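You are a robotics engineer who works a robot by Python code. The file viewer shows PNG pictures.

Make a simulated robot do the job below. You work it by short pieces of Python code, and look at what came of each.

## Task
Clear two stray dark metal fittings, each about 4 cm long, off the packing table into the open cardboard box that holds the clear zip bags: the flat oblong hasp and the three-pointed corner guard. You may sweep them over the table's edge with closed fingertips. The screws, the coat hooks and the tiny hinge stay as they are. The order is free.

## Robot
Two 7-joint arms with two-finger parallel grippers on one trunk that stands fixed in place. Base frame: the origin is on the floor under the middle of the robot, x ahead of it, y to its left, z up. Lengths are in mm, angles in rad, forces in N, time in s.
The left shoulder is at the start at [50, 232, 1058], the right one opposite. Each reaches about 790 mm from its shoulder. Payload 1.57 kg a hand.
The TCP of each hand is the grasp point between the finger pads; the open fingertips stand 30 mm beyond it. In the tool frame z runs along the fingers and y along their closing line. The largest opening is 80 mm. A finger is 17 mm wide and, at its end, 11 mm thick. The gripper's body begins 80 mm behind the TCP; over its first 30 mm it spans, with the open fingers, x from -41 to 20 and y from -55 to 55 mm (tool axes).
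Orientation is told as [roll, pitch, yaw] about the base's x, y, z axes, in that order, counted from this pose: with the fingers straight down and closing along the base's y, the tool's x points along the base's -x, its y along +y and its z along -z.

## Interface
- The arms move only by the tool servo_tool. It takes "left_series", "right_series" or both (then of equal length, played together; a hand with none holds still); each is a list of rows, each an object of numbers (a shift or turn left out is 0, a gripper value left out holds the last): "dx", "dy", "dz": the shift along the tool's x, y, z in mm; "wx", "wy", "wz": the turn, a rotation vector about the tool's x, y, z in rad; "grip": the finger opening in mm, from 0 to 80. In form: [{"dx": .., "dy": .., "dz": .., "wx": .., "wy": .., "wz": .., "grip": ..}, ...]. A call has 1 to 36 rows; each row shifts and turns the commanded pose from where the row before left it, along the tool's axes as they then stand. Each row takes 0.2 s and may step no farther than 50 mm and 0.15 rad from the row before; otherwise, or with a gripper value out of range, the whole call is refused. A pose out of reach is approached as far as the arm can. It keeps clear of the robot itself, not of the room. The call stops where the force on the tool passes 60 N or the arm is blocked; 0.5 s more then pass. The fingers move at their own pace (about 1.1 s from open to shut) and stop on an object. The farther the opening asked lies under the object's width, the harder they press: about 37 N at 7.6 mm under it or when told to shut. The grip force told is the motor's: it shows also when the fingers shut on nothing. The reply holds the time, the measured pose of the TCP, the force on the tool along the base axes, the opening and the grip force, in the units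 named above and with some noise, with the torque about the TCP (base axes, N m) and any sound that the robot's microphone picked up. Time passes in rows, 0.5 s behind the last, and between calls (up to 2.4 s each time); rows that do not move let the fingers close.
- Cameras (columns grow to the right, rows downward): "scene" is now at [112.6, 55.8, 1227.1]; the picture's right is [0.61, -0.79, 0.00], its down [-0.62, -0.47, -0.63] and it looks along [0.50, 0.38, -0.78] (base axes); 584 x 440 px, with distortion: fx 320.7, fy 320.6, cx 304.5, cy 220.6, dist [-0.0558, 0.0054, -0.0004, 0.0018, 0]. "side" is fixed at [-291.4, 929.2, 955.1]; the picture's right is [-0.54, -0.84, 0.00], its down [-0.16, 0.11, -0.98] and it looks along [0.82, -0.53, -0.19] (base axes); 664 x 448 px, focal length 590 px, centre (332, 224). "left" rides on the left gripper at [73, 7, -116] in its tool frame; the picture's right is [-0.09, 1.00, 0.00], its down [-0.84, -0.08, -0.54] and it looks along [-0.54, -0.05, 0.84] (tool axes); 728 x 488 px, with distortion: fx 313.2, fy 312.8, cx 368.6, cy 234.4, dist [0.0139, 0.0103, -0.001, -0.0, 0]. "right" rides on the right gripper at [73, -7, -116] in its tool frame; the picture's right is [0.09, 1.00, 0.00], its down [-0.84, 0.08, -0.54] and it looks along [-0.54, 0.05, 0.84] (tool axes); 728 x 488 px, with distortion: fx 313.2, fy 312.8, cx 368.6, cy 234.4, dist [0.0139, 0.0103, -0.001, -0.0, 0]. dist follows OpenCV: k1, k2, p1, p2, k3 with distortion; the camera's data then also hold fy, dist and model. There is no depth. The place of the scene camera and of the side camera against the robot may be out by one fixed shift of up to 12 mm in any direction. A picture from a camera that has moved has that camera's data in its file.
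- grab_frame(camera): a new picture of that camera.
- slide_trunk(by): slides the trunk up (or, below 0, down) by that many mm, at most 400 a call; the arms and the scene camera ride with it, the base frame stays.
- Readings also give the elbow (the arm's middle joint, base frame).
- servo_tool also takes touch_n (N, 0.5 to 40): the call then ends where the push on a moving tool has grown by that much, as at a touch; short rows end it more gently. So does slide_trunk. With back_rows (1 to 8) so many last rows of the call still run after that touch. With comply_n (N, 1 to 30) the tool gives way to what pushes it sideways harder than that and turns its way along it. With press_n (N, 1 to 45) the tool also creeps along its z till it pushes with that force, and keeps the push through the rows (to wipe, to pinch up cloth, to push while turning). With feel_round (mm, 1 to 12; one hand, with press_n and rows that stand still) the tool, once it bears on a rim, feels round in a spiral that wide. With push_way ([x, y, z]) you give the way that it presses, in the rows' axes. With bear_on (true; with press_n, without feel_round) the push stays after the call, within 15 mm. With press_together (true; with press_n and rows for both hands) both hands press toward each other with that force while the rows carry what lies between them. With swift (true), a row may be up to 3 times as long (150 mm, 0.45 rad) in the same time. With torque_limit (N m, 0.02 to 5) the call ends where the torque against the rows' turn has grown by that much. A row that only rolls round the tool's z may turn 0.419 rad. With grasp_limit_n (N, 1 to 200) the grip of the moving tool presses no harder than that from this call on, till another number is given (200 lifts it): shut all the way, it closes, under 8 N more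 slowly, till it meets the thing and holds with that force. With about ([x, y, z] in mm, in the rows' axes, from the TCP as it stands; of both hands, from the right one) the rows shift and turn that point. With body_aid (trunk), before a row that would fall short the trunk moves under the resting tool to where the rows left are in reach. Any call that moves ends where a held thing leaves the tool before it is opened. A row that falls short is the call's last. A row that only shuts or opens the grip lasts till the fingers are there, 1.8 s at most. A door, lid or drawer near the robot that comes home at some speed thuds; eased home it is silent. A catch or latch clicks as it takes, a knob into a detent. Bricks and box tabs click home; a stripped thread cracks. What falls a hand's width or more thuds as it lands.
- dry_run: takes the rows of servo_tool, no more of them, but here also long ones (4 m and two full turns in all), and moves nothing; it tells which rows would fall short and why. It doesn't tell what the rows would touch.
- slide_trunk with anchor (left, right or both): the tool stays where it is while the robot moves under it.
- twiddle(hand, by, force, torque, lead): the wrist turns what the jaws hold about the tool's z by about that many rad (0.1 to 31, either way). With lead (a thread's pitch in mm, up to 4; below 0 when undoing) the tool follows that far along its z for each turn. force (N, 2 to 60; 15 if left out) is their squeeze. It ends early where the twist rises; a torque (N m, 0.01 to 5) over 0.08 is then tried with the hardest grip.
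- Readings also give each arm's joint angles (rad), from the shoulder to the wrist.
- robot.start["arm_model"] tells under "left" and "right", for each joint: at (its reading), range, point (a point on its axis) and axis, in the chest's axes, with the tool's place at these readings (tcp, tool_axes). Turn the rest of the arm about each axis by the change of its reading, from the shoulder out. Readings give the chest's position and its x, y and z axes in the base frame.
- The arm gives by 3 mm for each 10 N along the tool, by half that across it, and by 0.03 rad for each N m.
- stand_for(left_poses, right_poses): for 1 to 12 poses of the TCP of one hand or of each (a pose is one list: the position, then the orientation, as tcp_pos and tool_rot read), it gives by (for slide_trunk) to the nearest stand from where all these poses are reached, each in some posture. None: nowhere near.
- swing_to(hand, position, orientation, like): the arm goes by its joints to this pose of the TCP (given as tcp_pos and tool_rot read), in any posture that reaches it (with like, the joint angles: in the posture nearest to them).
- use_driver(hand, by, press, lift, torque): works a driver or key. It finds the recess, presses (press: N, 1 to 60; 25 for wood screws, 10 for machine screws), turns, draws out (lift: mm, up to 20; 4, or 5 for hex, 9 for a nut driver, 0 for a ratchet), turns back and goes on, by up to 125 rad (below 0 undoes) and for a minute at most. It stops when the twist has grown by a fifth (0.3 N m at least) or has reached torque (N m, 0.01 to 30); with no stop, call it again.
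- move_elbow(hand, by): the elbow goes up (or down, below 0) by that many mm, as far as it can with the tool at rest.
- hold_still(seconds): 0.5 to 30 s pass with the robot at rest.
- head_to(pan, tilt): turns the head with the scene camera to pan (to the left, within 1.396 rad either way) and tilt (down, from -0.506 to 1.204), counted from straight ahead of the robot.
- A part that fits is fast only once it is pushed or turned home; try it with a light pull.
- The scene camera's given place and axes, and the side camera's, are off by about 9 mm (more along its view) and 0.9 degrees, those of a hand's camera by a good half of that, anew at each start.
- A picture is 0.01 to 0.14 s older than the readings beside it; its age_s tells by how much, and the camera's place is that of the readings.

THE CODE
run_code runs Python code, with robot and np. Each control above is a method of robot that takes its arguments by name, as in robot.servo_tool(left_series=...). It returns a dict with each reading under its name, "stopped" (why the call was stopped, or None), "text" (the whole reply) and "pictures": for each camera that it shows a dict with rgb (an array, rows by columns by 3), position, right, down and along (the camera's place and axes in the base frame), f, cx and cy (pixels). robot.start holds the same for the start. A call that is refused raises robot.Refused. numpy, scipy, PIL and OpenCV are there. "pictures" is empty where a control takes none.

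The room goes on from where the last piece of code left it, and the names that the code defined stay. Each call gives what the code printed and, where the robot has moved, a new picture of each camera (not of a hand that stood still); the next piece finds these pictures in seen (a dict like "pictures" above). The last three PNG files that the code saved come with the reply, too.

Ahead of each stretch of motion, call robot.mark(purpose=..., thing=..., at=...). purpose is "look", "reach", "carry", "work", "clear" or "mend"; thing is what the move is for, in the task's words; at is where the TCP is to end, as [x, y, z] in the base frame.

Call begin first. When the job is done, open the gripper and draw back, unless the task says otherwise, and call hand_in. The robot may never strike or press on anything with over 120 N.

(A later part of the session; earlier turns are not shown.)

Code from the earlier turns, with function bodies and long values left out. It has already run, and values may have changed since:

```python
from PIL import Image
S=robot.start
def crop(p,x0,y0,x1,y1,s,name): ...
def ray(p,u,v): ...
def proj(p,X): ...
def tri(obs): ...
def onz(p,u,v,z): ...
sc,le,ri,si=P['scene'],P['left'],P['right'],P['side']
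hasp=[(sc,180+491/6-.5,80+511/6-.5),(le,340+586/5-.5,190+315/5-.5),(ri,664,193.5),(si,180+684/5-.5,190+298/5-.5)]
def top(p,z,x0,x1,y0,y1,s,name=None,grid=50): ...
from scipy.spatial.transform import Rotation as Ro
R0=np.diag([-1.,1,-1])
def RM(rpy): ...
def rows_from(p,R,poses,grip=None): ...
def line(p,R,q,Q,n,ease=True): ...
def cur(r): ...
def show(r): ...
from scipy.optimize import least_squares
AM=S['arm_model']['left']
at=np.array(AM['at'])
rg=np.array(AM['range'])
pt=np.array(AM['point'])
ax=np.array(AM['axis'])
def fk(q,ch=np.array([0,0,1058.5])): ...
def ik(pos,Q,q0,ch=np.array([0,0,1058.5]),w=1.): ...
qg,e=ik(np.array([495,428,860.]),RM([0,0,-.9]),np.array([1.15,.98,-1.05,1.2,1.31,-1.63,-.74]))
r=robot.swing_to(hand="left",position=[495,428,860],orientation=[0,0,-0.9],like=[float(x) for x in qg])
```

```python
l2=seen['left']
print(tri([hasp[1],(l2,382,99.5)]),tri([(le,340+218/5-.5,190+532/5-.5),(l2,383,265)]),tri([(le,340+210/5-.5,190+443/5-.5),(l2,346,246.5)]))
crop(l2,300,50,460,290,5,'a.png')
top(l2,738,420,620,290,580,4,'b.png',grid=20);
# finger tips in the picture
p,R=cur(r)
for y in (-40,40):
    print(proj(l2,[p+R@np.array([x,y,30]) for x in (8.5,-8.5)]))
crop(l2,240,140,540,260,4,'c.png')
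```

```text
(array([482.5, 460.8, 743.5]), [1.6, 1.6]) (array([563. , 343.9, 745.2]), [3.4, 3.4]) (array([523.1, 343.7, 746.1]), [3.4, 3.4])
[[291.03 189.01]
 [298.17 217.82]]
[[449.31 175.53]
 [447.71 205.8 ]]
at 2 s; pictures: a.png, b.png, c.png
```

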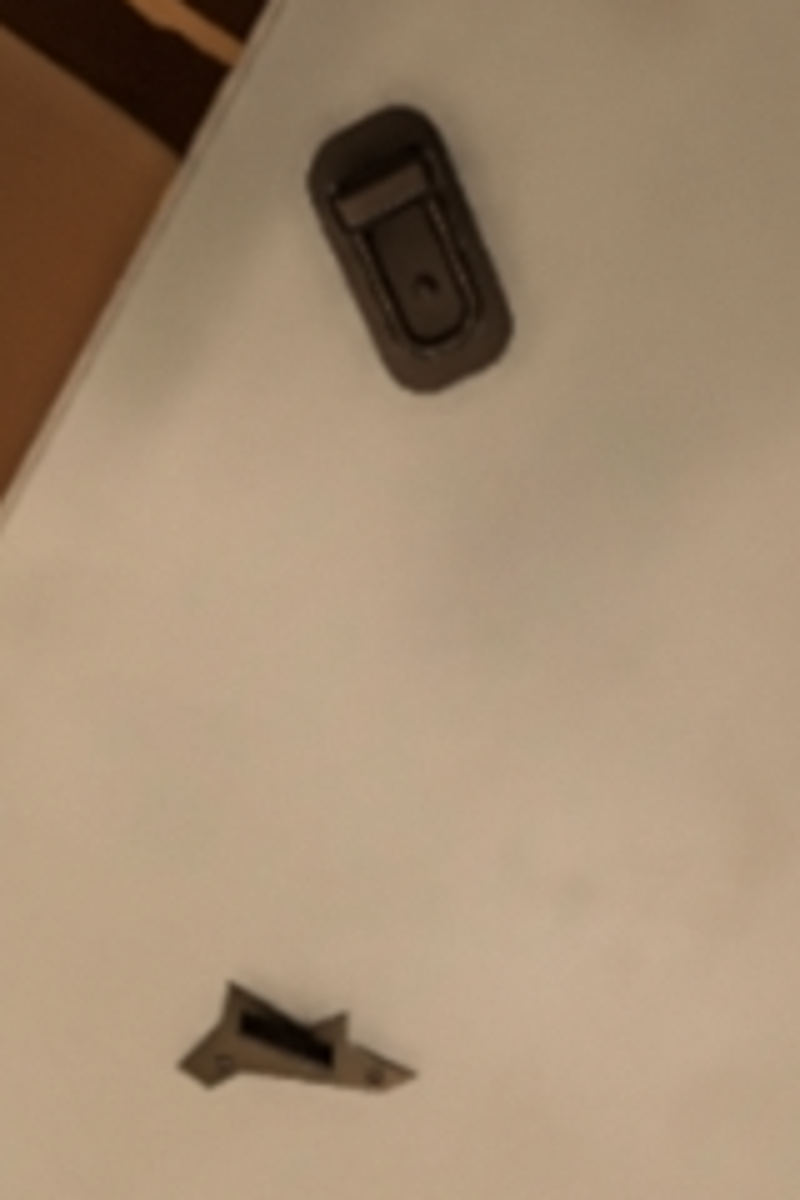

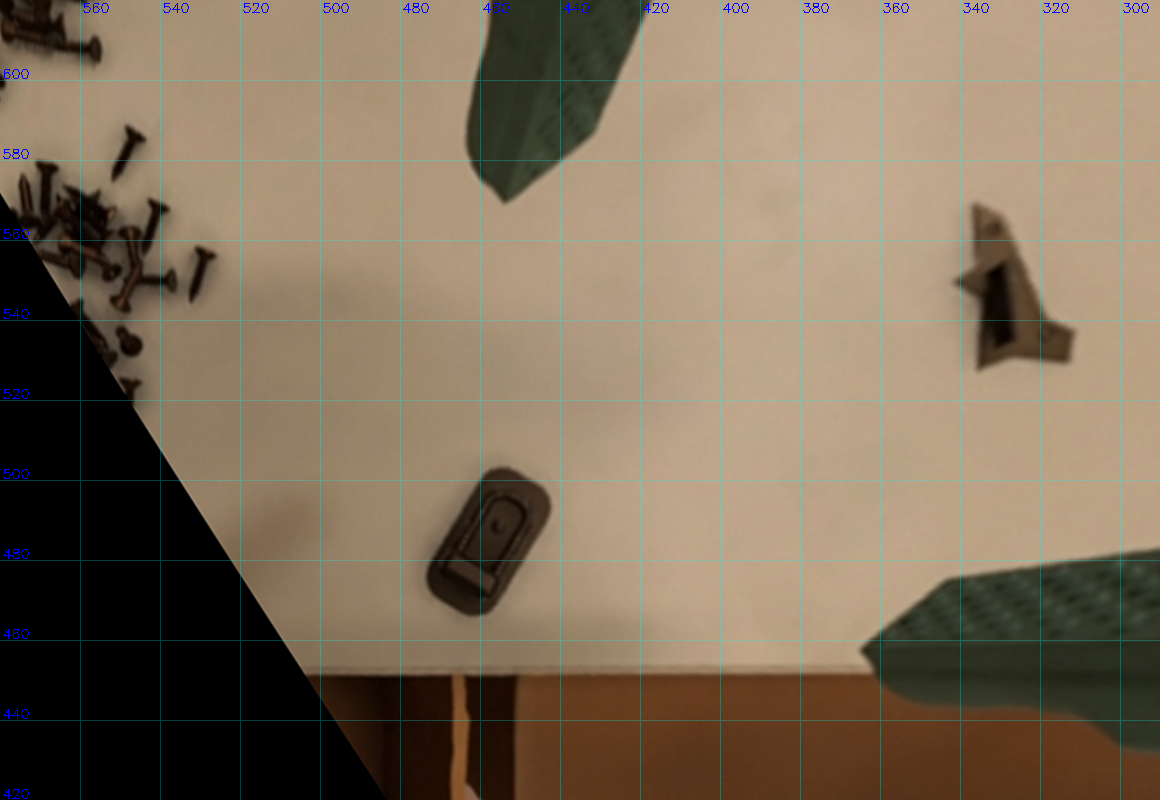

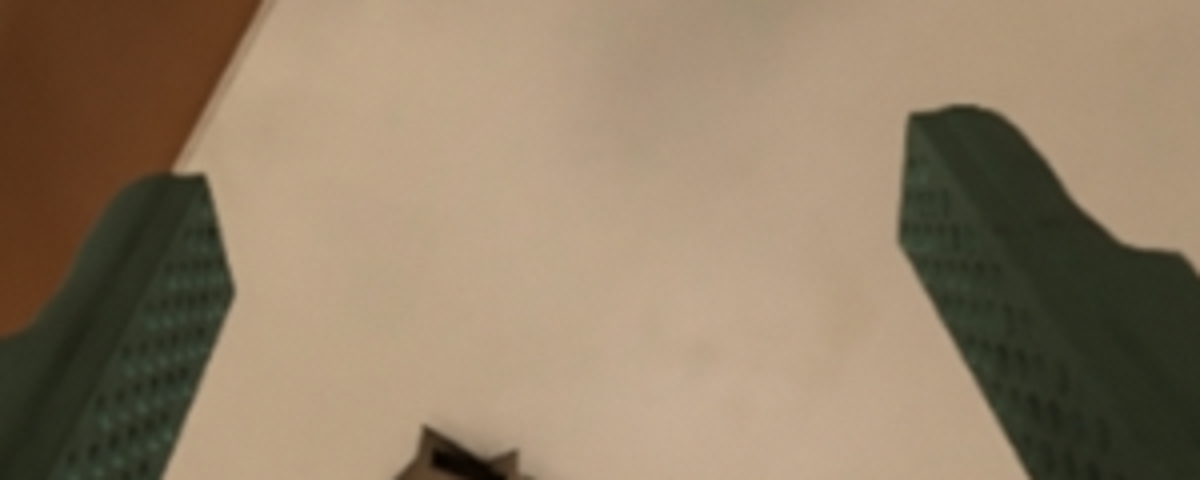

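```python
robot.mark(purpose="reach",thing="flat oblong hasp",at=[507,427,772])
p=np.array([495,428,860.]);Q=RM([0,0,-.9])
tgt=np.array([507,427,792.])
r=robot.servo_tool(left_series=rows_from(p,Q,line(p,Q,tgt,Q,7),grip=0));show(r)
l3=r['pictures']['left']
crop(l3,280,60,480,260,5,'a.png')
```

```text
{'stopped': None, 't': 4.3, 'left_tcp_pos': [507.9, 427.2, 791.7], 'left_tool_rot': [0.001, -0.003, -0.902], 'left_force': [0.0, 0.6, 0.4], 'left_moment': [-0.01, 0.01, 0.01], 'left_opening': 0.1, 'left_finger_force': 18.0, 'left_joint angles': [1.11, 0.937, -0.993, 1.204, 1.253, -1.651, -0.724], 'left_elbow': [224.4, 456.9, 985.8], "left joints allow a turn about the tool's z of": [2.269, -4.014], 'chest position': [1.1, 0.4, 1058.0]}
Traceback (most recent call last):
  File "code9", line 6, in <module>
    l3=r['pictures']['left']
       ~~~~~~~~~~~~~^^^^^^^^
KeyError: 'left'
at 4 s; pictures: scene, left, side
```

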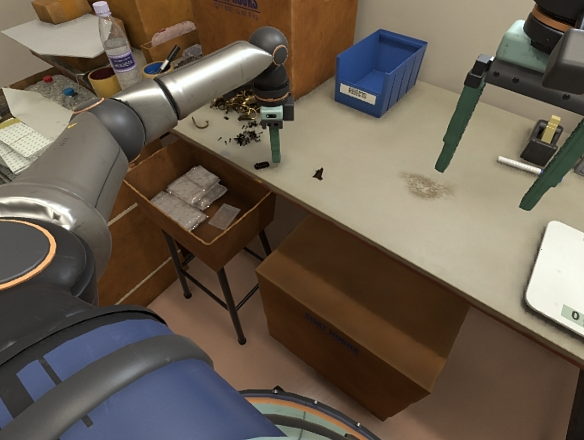

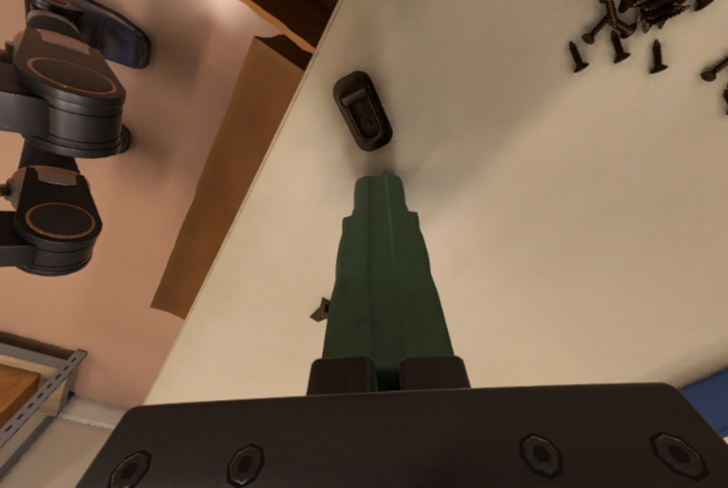

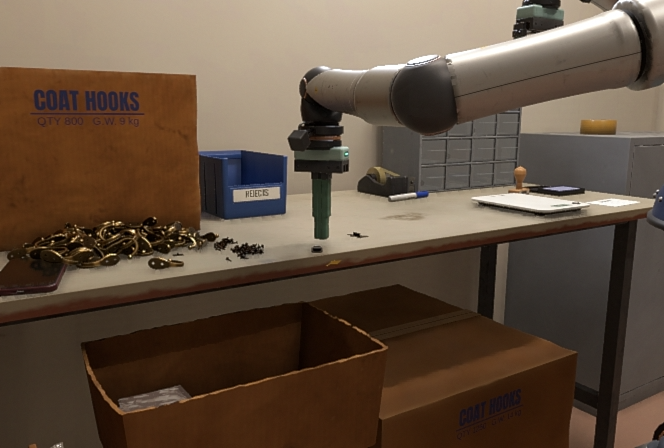

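```python
l3=seen['left'];r3=r
crop(l3,280,50,480,250,5,'a.png')
crop(seen['side'],280,190,390,280,10,'b.png')
p,R=cur(r)
print(proj(l3,[p+R@np.array([8.5,y,30]) for y in (-11,0,11)]))
print(proj(si,[p+R@np.array([8.5,y,30]) for y in (-11,0,11)]))
print(tri([(l2,382,99.5),(l3,363,111)]), tri([(l2,533,68),(l3,581,67)]),tri([(l2,585,69),(l3,658,69)]))
top(l3,742,420,620,290,580,4,'c.png',grid=20);
```

```text
[[348.8  189.47]
 [370.28 187.7 ]
 [391.92 185.91]]
[[329.98 229.44]
 [323.56 228.99]
 [317.19 228.54]]
(array([481.1, 461.4, 755.7]), [0.9, 0.9]) (array([550.8, 527.3, 752.7]), [0.5, 0.5]) (array([576.8, 543.1, 755.6]), [0.3, 0.3])
at 4 s; pictures: a.png, b.png, c.png
```

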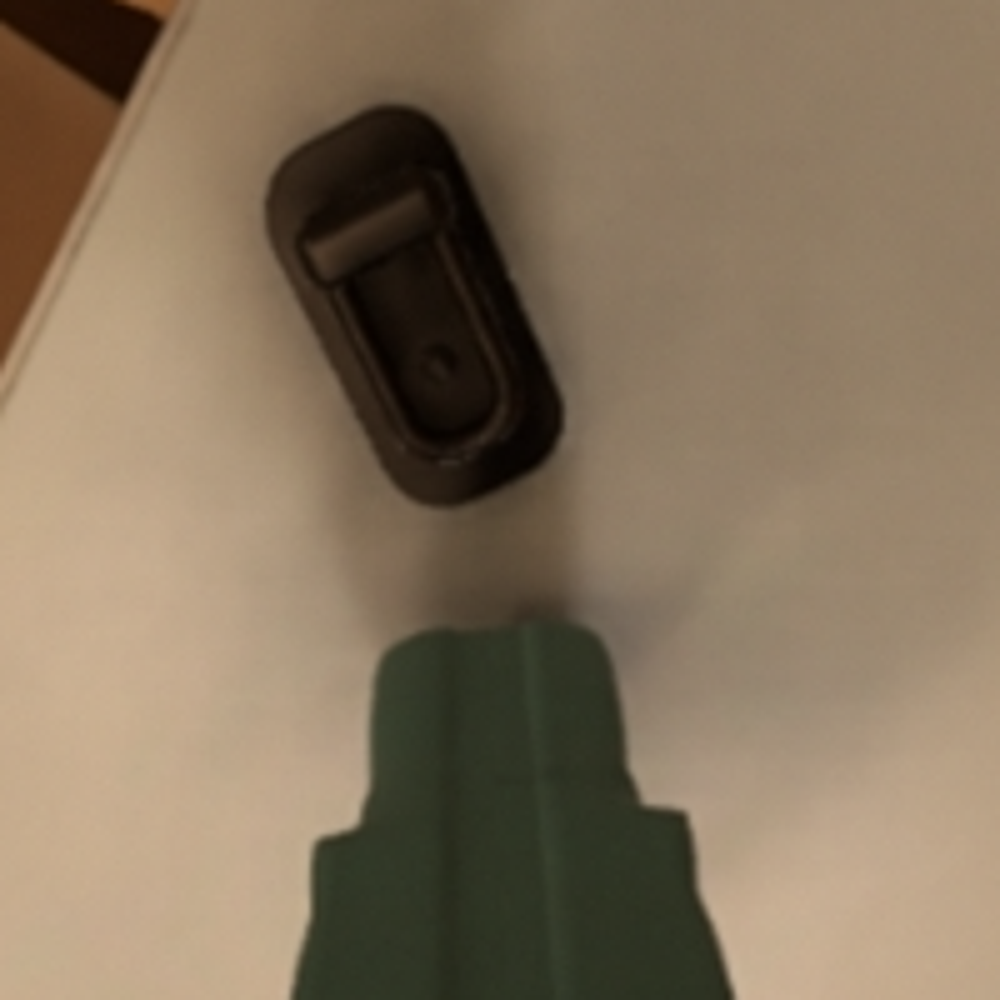

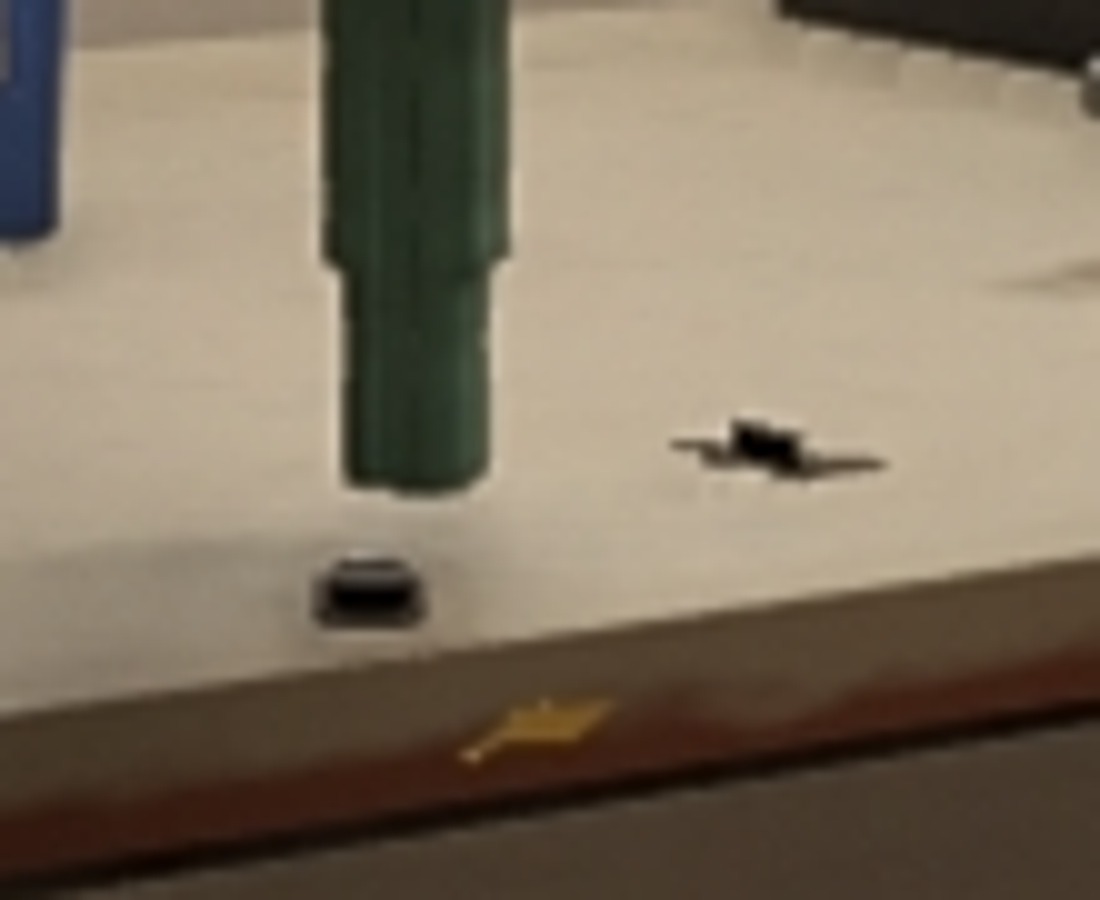

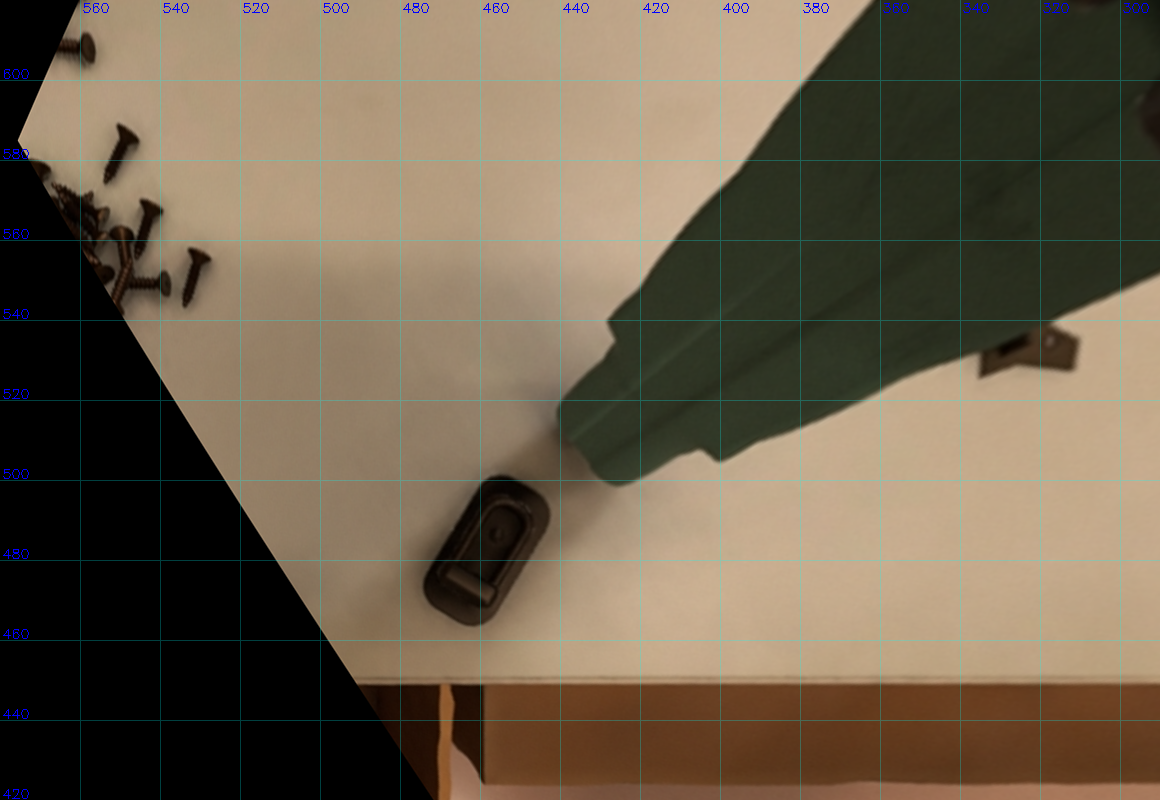

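```python
p,R=cur(r3)
tip=onz(l3,377.5,175,762);h=onz(l3,362.5,111,751);e=onz(l3,369,151,751)
print(R.T@(h-tip),R.T@(e-tip))
dy=float((R.T@(h-tip))[1]);dy=float(np.clip(dy,-6,0))
robot.mark(purpose="reach",thing="flat oblong hasp",at=[504,425,779])
rows=[dict(dy=dy/2,dz=3)]*2+[dict(dz=1.5)]*14
r=robot.servo_tool(left_series=rows,touch_n=3);show(r)
```

```text
[28.3  -4.82 10.91] [ 8.88 -3.47 10.97]
{'stopped': "stopped in row 9 (left hand): the force on the tool changed by as much as was asked; the commanded pose now lies on the row's line, as far along as the tool got", 't': 6.5, 'left_tcp_pos': [503.2, 423.9, 780.4], 'left_tool_rot': [0.001, -0.003, -0.902], 'left_force': [0.4, 0.2, -0.2], 'left_moment': [-0.04, -0.02, -0.01], 'left_opening': 0.1, 'left_finger_force': 18.3, 'left_joint angles': [1.079, 0.941, -0.993, 1.223, 1.25, -1.627, -0.709], 'left_elbow': [223.1, 459.7, 979.6], "left joints allow a turn about the tool's z of": [2.269, -4.014], 'chest position': [1.1, 0.4, 1057.9]}
at 7 s; pictures: scene, left, side
```

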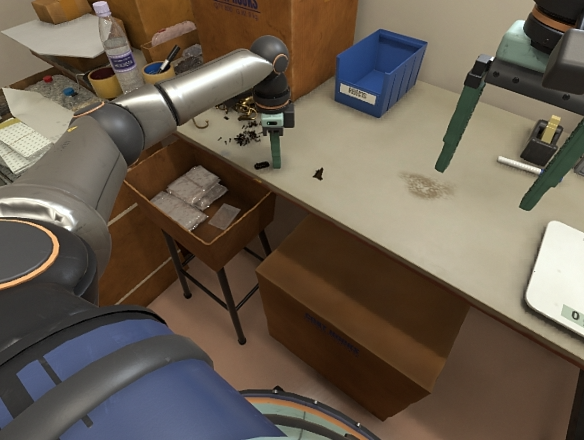

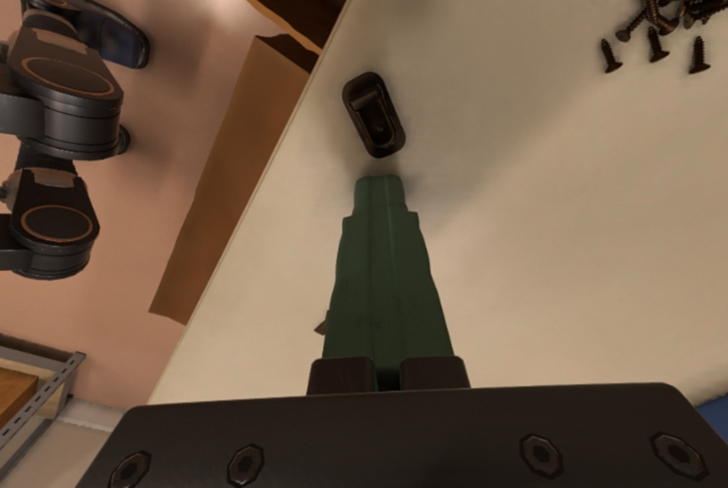

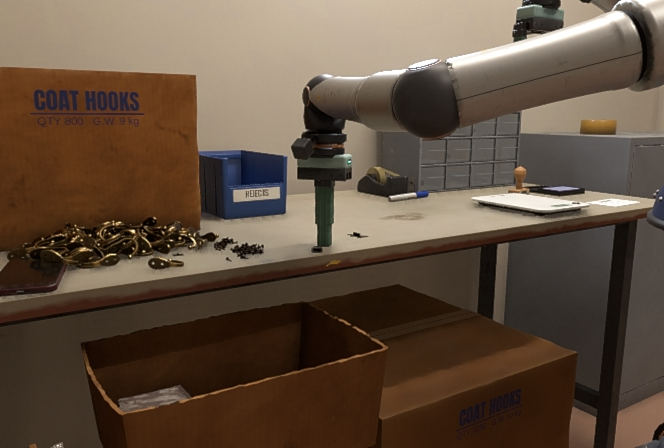

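```python
l4=seen['left'];r4=r
robot.mark(purpose="work",thing="flat oblong hasp",at=[481,452,780])
rows=[dict(dx=d) for d in (3,5,5,5,5,5,5,3)]
r=robot.servo_tool(left_series=rows,press_n=2);show(r)
l5=robot.grab_frame(camera='left')['pictures']['left']
top(l5,751,400,560,400,580,5,'a.png',grid=20);
```

```text
{'stopped': None, 't': 8.4, 'left_tcp_pos': [480.7, 451.4, 779.2], 'left_tool_rot': [0.001, -0.005, -0.902], 'left_force': [1.5, -0.8, 2.2], 'left_moment': [-0.06, -0.07, -0.01], 'left_opening': 0.1, 'left_finger_force': 18.8, 'left_joint angles': [1.028, 1.04, -0.969, 1.283, 1.286, -1.606, -0.744], 'left_elbow': [196.5, 478.7, 983.8], "left joints allow a turn about the tool's z of": [2.269, -3.84], 'chest position': [1.0, 0.3, 1058.0]}
at 8 s; pictures: scene, left, side, a.png
```

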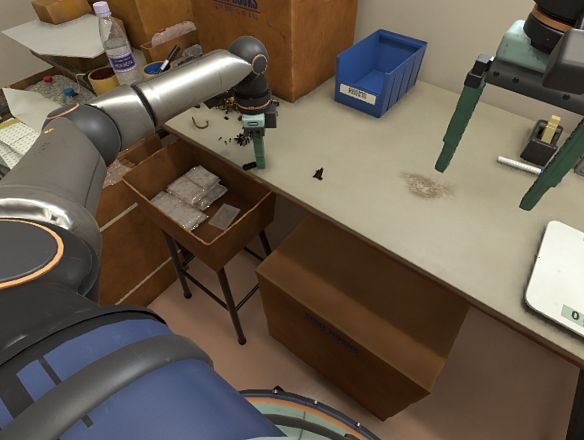

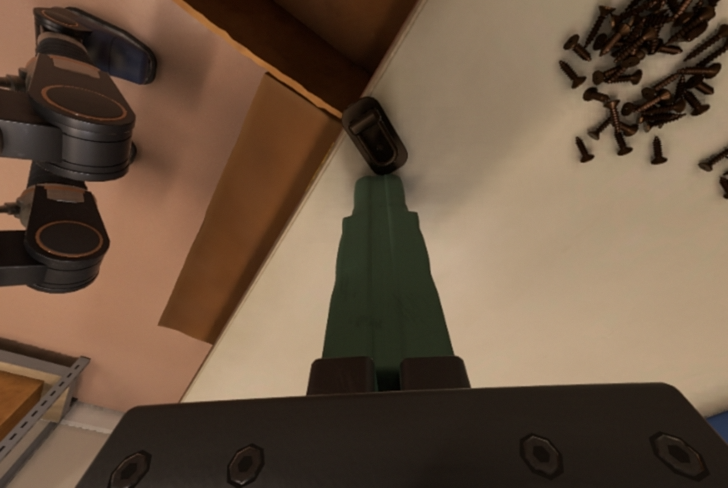

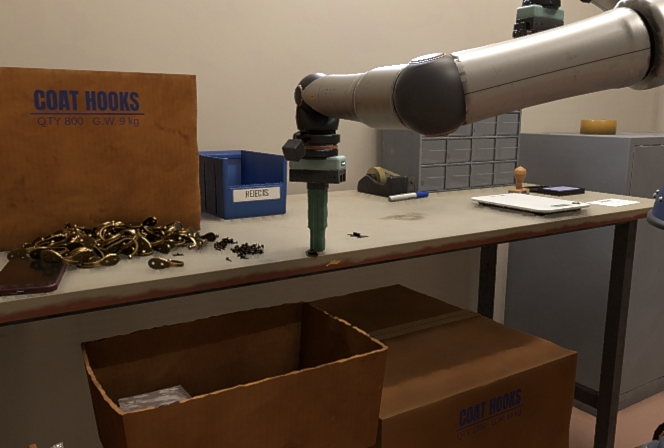

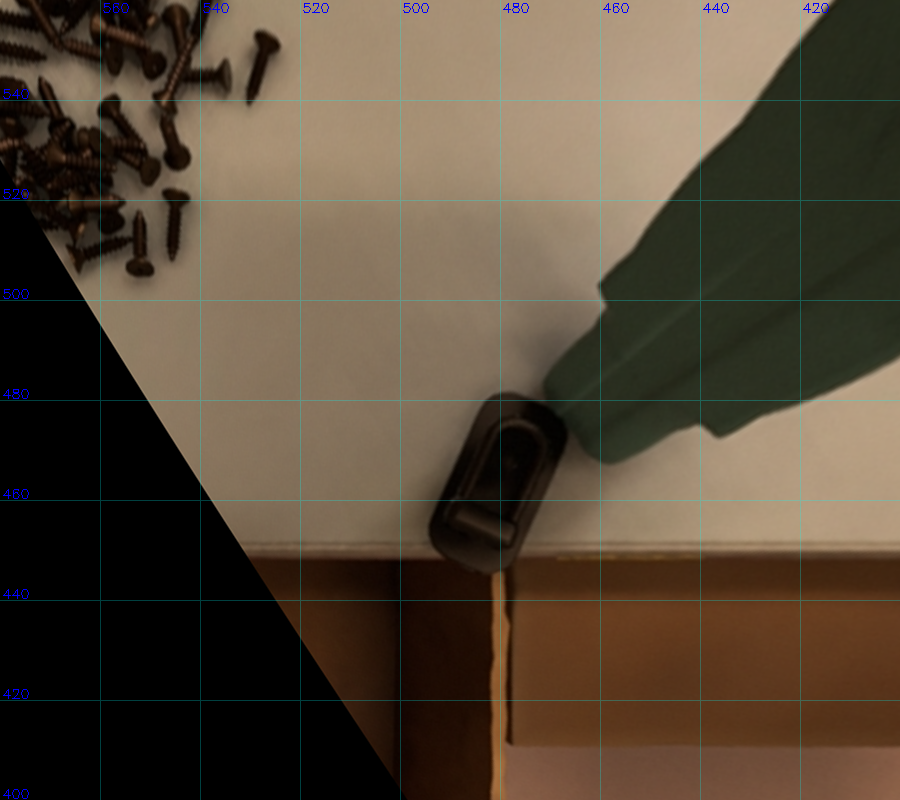

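```python
robot.mark(purpose="work",thing="flat oblong hasp",at=[457,481,780])
rows=[dict(dx=d) for d in (5,8,9,9,7)]
r=robot.servo_tool(left_series=rows,press_n=2);show(r);print(r['text'])
s6=robot.grab_frame(camera='scene')['pictures']['scene']
crop(s6,100,120,300,300,6,'a.png')
```

```text
{'stopped': None, 't': 9.8, 'left_tcp_pos': [457.4, 480.8, 779.4], 'left_tool_rot': [0.001, -0.005, -0.902], 'left_force': [1.2, -1.6, 3.1], 'left_moment': [-0.08, -0.06, 0.01], 'left_opening': 0.1, 'left_finger_force': 17.9, 'left_joint angles': [0.977, 1.14, -0.948, 1.319, 1.328, -1.578, -0.798], 'left_elbow': [171.5, 493.1, 992.6], "left joints allow a turn about the tool's z of": [2.094, -3.84], 'chest position': [1.0, 0.2, 1058.0]}
heard: thud
t: 9.8
left_tcp_pos: [457.4, 480.8, 779.4]
left_tool_rot: [0.001, -0.005, -0.902]
left_force: [1.2, -1.6, 3.1]
left_moment: [-0.08, -0.06, 0.01]
left_opening: 0.1
left_finger_force: 17.9
left_joint angles: [0.977, 1.14, -0.948, 1.319, 1.328, -1.578, -0.798]
left_elbow: [171.5, 493.1, 992.6]
right_tcp_pos: [407.7, 43.3, 1025.8]
right_tool_rot: [0.001, -0.001, -0.002]
right_force: [0.4, 0.8, -0.2]
right_moment: [0.02, 0.03, -0.01]
right_opening: 79.8
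right_finger_force: 0.0
right_joint angles: [1.833, 0.01, -1.299, 1.304, -1.381, 1.899, -1.778]
right_elbow: [331.9, -216.1, 1139.6]
left joints allow a turn about the tool's z of: [2.094, -3.84]
trunk travel left (down, up): [-228.0, 215.0]
chest position: [1.0, 0.2, 1058.0]
chest axes: [[1.0, 0.0, 0.0001], [0.0, 1.0, 0.0003], [-0.0001, -0.0003, 1.0]]
head pan, tilt: [0.656, 0.892]
heard: thud
at 10 s; pictures: scene, left, side, a.png
```

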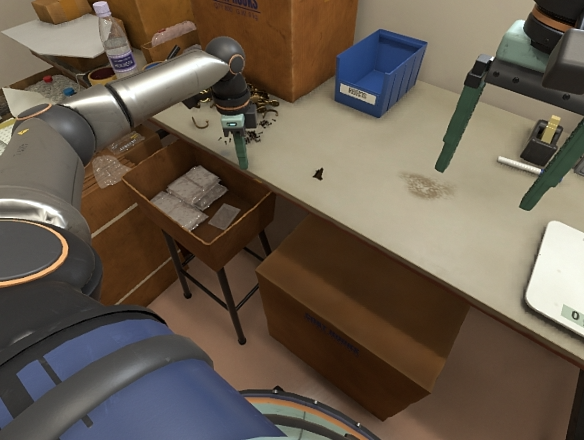

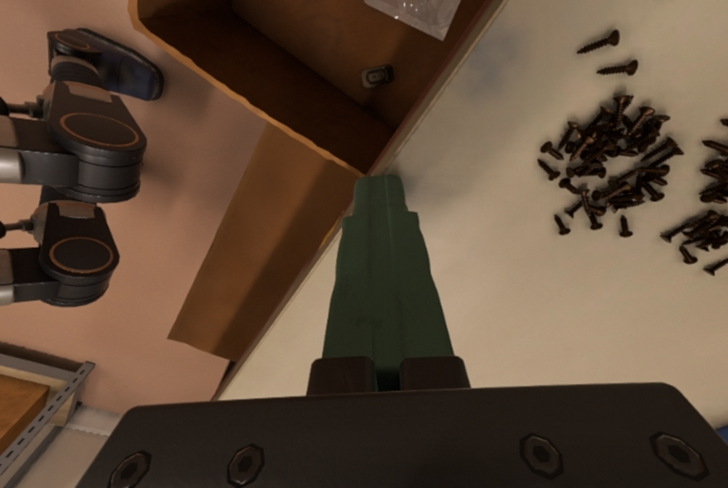

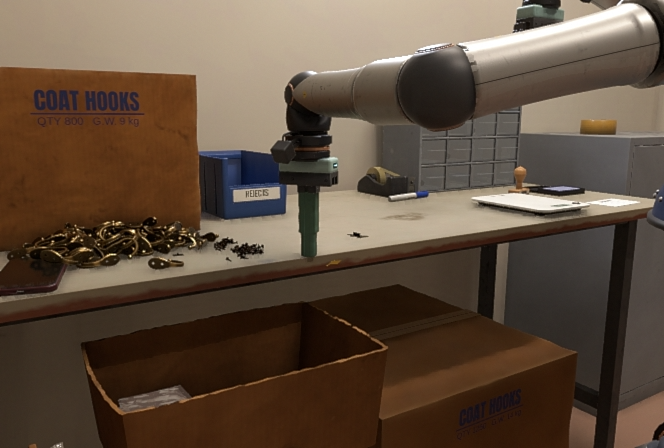

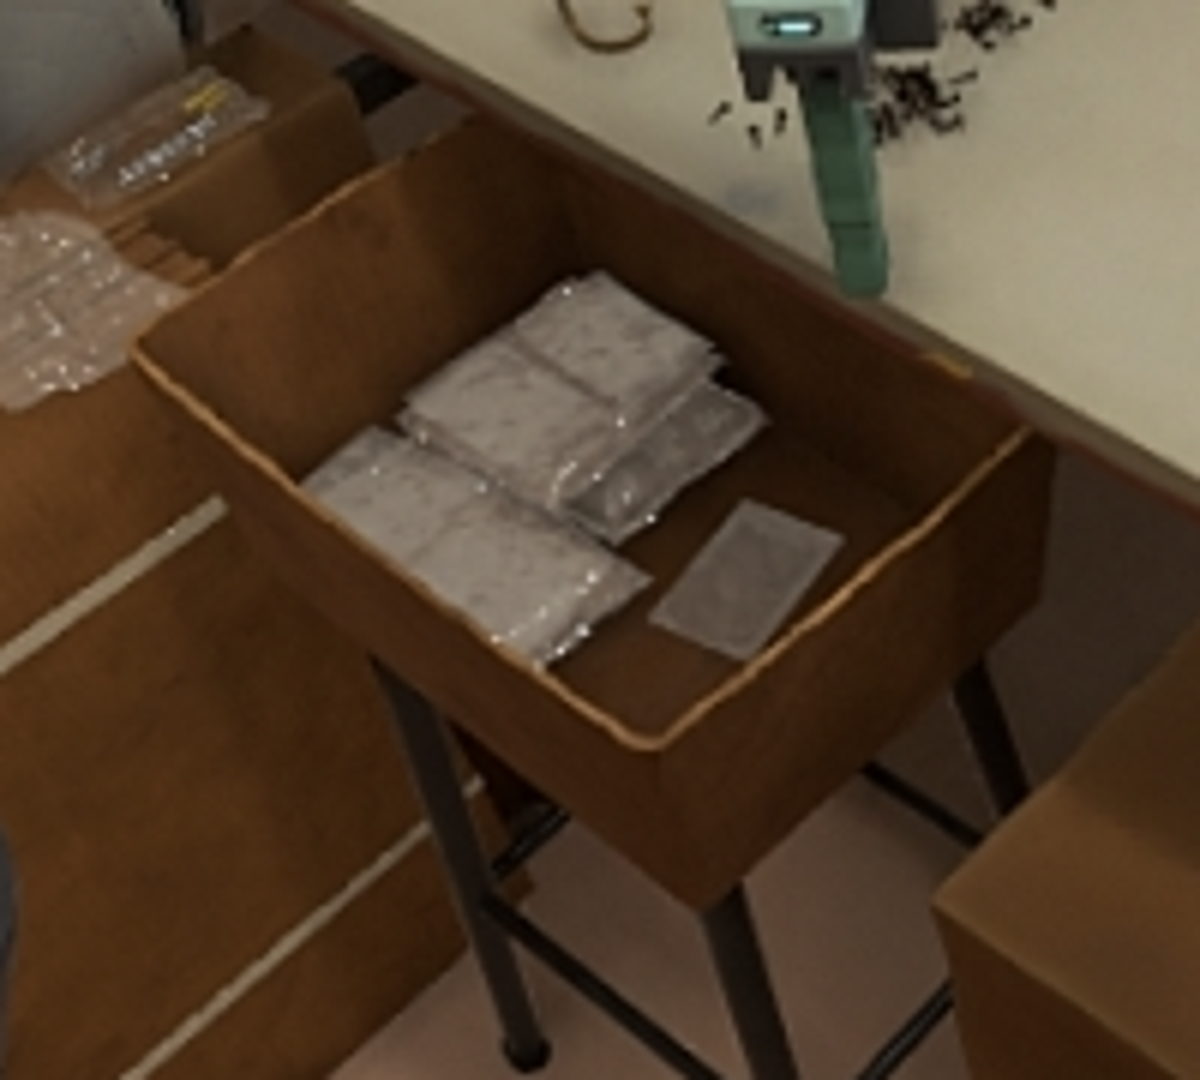

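```python
r6=r;l6=seen['left']
p4,R4=cur(r4)
off=R4.T@(onz(l4,377.5,175,750.4)-(p4+R4@np.array([8.5,0,30])));print(off)
def fix(pic,R):
    q=dict(pic);q['position']=pic['position']-R@off;return q
l2f=fix(l2,RM([0,0,-.9]));lef=fix(le,R0)
for u,v in [(232,982),(178,1065),(210,1089),(238,1074),(385,1092),(418,1074),(347,1012),(222,1020)]:
    print(onz(l2f,300+u/5-.5,50+v/5-.5,751))
a=top(l2f,751,490,590,290,380,6,grid=10);b=top(lef,751,490,590,290,380,6,grid=10)
Image.fromarray(np.hstack([a,b])).save('a.png')
crop(l2,325,235,395,280,14,'b.png')
```

```text
[ 5.83  5.49 -0.04]
[523.2 336.3 751. ]
[524.5 315.  751. ]
[532.3 313.3 751. ]
[534.7 319.2 751. ]
[559.6 330.5 751. ]
[562.2 337.4 751. ]
[543.7 342.  751. ]
[526.  328.2 751. ]
at 10 s; pictures: a.png, b.png
```

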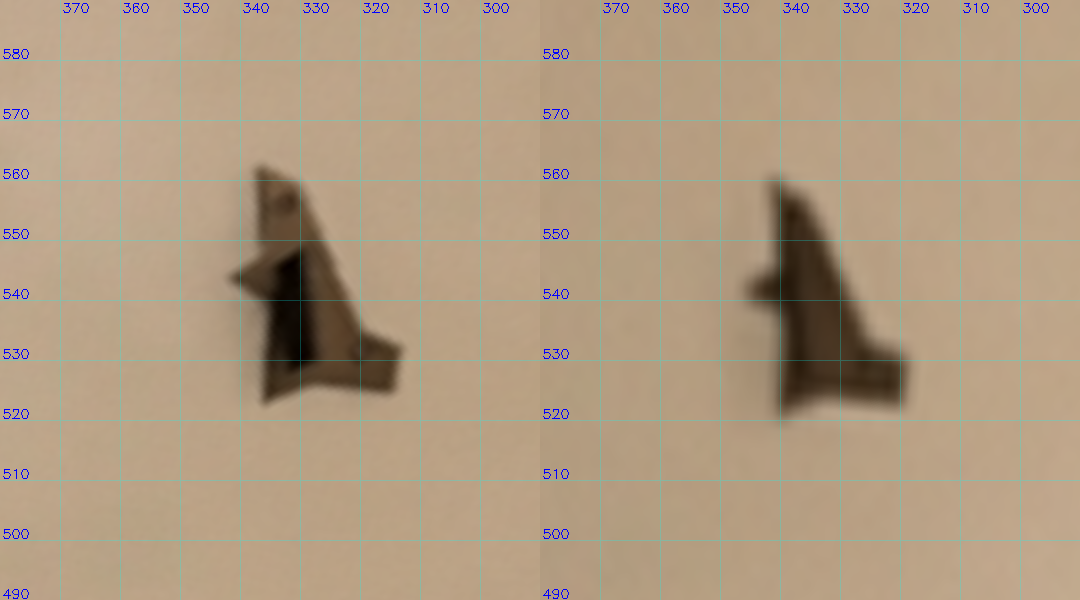

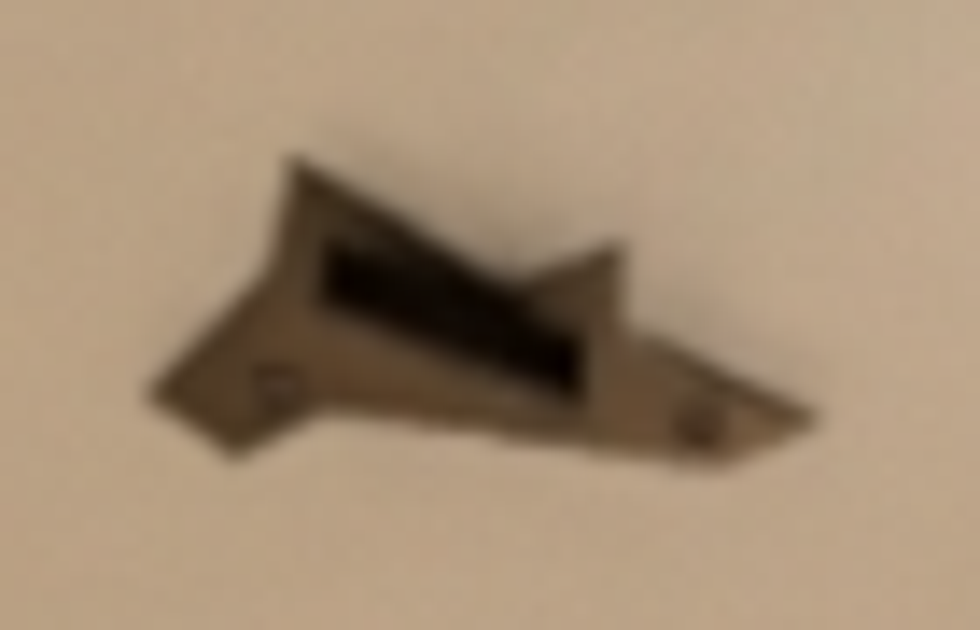

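```python
p,R=cur(r6);Q=RM([0,0,-1.10]);tgt=np.array([553.5,304.5,781.5])
w=Ro.from_matrix(R.T@Q).as_rotvec()
ss=[.02,.10,.25,.44,.63,.80,.92,.985,1,1]
zs=[787,797,804,807,807,806,802,795,786,781.5]
poses=[(np.r_[(p+(tgt-p)*s)[:2],z],R@Ro.from_rotvec(w*s).as_matrix()) for s,z in zip(ss,zs)]
robot.mark(purpose="reach",thing="three-pointed corner guard",at=[float(x) for x in tgt])
r=robot.servo_tool(left_series=rows_from(p,R,poses));show(r)
def look(r,name='a.png',z=751):
    p,R=cur(r);l=fix(robot.grab_frame(camera='left')['pictures']['left'],R)
    top(l,z,p[0]-110,p[0]+40,p[1]-30,p[1]+100,6,name,grid=10);return l
l7=look(r)
```

```text
{'stopped': None, 't': 12.3, 'left_tcp_pos': [553.1, 305.9, 781.0], 'left_tool_rot': [0.0, 0.008, -1.097], 'left_force': [0.3, -0.2, 0.2], 'left_moment': [-0.03, -0.03, 0.01], 'left_opening': 0.1, 'left_finger_force': 18.7, 'left_joint angles': [1.164, 0.623, -1.031, 1.105, 1.14, -1.679, -0.728], 'left_elbow': [284.0, 388.8, 970.5], "left joints allow a turn about the tool's z of": [2.269, -4.538], 'chest position': [1.1, 0.4, 1058.0]}
at 12 s; pictures: scene, left, side, a.png
```

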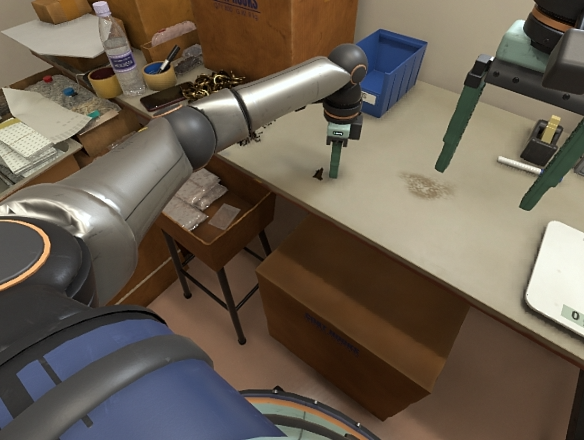

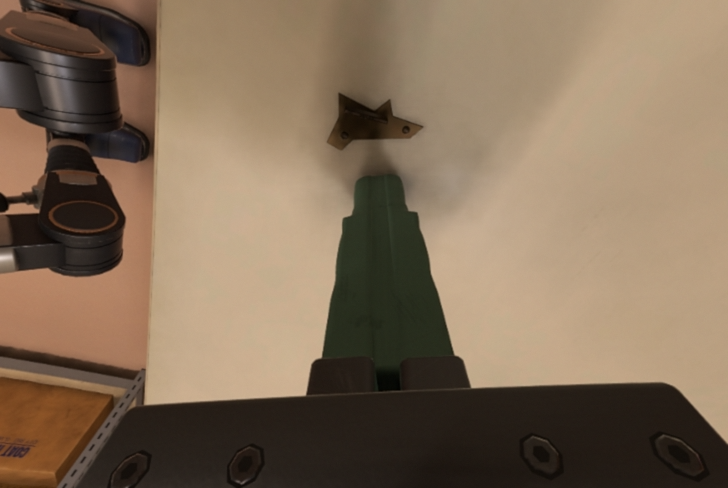

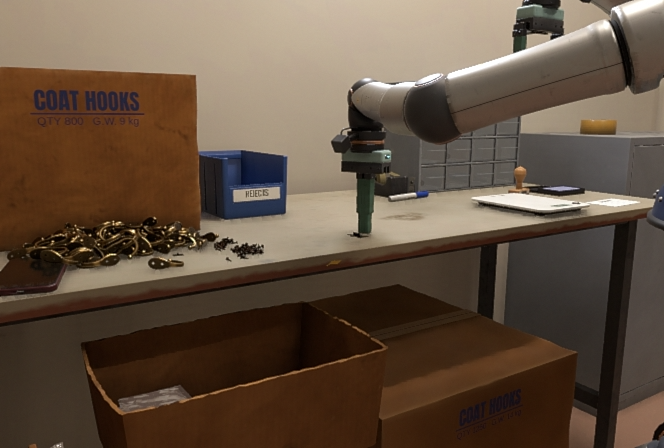

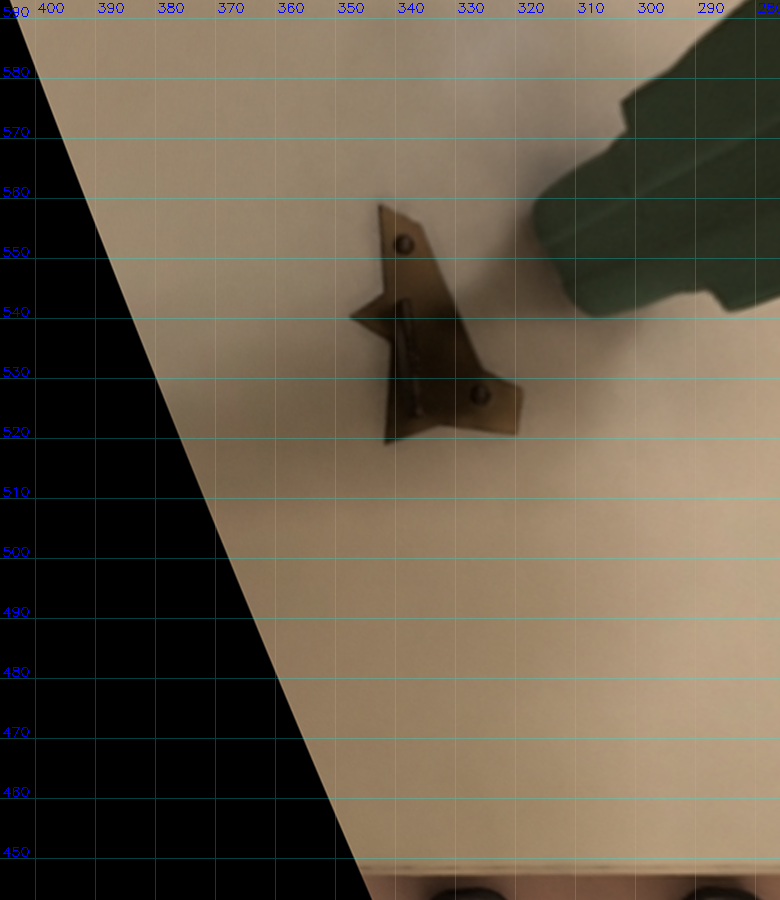

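```python
robot.mark(purpose="work",thing="three-pointed corner guard",at=[508,391,780])
rows=[dict(dx=2,dy=-.7,dz=.6),dict(dx=4,dy=-.8,dz=.6)]+[dict(dx=d) for d in (5,6,7,9,10,10,10,10,10,10,8,5)]
r=robot.servo_tool(left_series=rows,press_n=2);show(r)
l8=look(r)
```

```text
{'stopped': None, 't': 15.4, 'left_tcp_pos': [504.1, 400.0, 779.7], 'left_tool_rot': [0.001, 0.008, -1.096], 'left_force': [-0.1, 0.6, 0.1], 'left_moment': [0.0, -0.02, -0.01], 'left_opening': 0.1, 'left_finger_force': 18.6, 'left_joint angles': [1.054, 0.904, -0.958, 1.278, 1.211, -1.662, -0.836], 'left_elbow': [223.6, 453.9, 975.0], "left joints allow a turn about the tool's z of": [2.094, -4.014], 'chest position': [1.0, 0.4, 1058.0]}
at 15 s; pictures: scene, left, side, a.png
```

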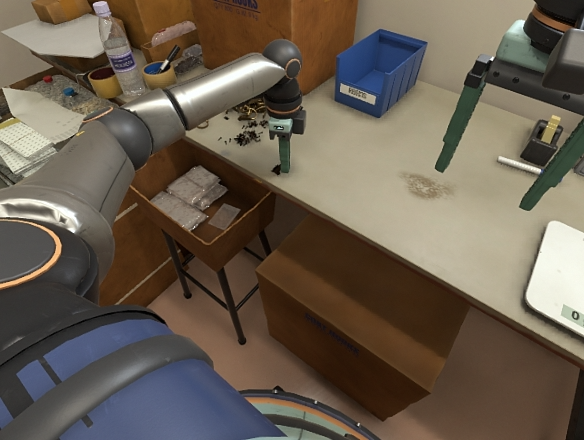

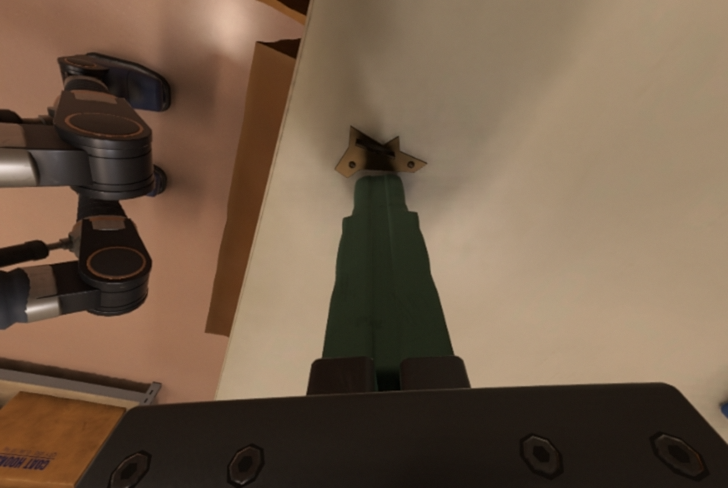

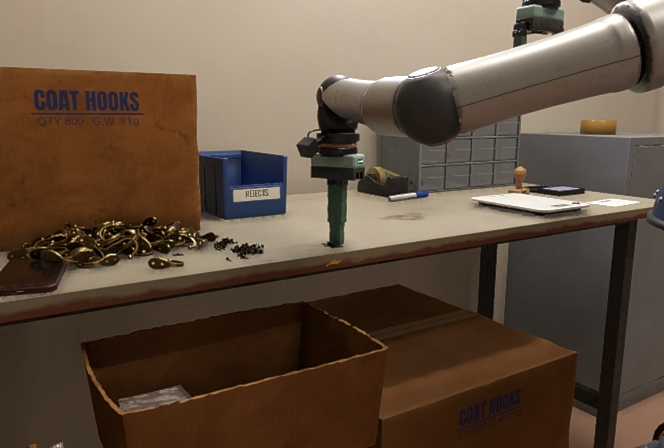

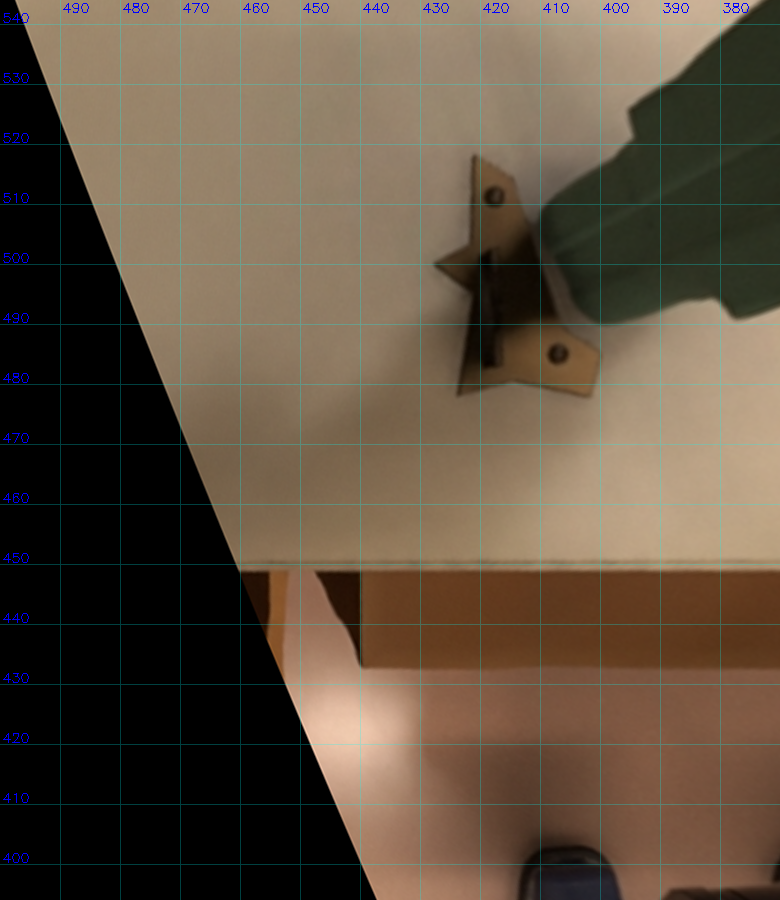

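```python
robot.mark(purpose="work",thing="three-pointed corner guard",at=[451,510,780])
rows=[dict(dx=5,dy=.4),dict(dx=8,dy=.6)]+[dict(dx=10,dy=.75)]*4+[dict(dx=10)]*5+[dict(dx=9,dy=-.5),dict(dx=7,dy=-.5),dict(dx=4,dy=-.5)]
r=robot.servo_tool(left_series=rows,press_n=2);show(r)
l9=robot.grab_frame(camera='left')['pictures']['left']
crop(l9,240,0,520,220,4,'a.png')
```

```text
{'stopped': None, 't': 18.6, 'left_tcp_pos': [451.2, 509.1, 780.3], 'left_tool_rot': [0.003, 0.0, -1.097], 'left_force': [1.4, -1.2, 2.3], 'left_moment': [-0.06, -0.03, 0.0], 'left_opening': 0.1, 'left_finger_force': 17.9, 'left_joint angles': [0.941, 1.154, -0.887, 1.257, 1.311, -1.585, -1.082], 'left_elbow': [164.7, 494.6, 989.4], "left joints allow a turn about the tool's z of": [1.92, -4.189], 'chest position': [1.0, 0.2, 1058.0]}
heard: thud
at 19 s; pictures: scene, left, side, a.png
```

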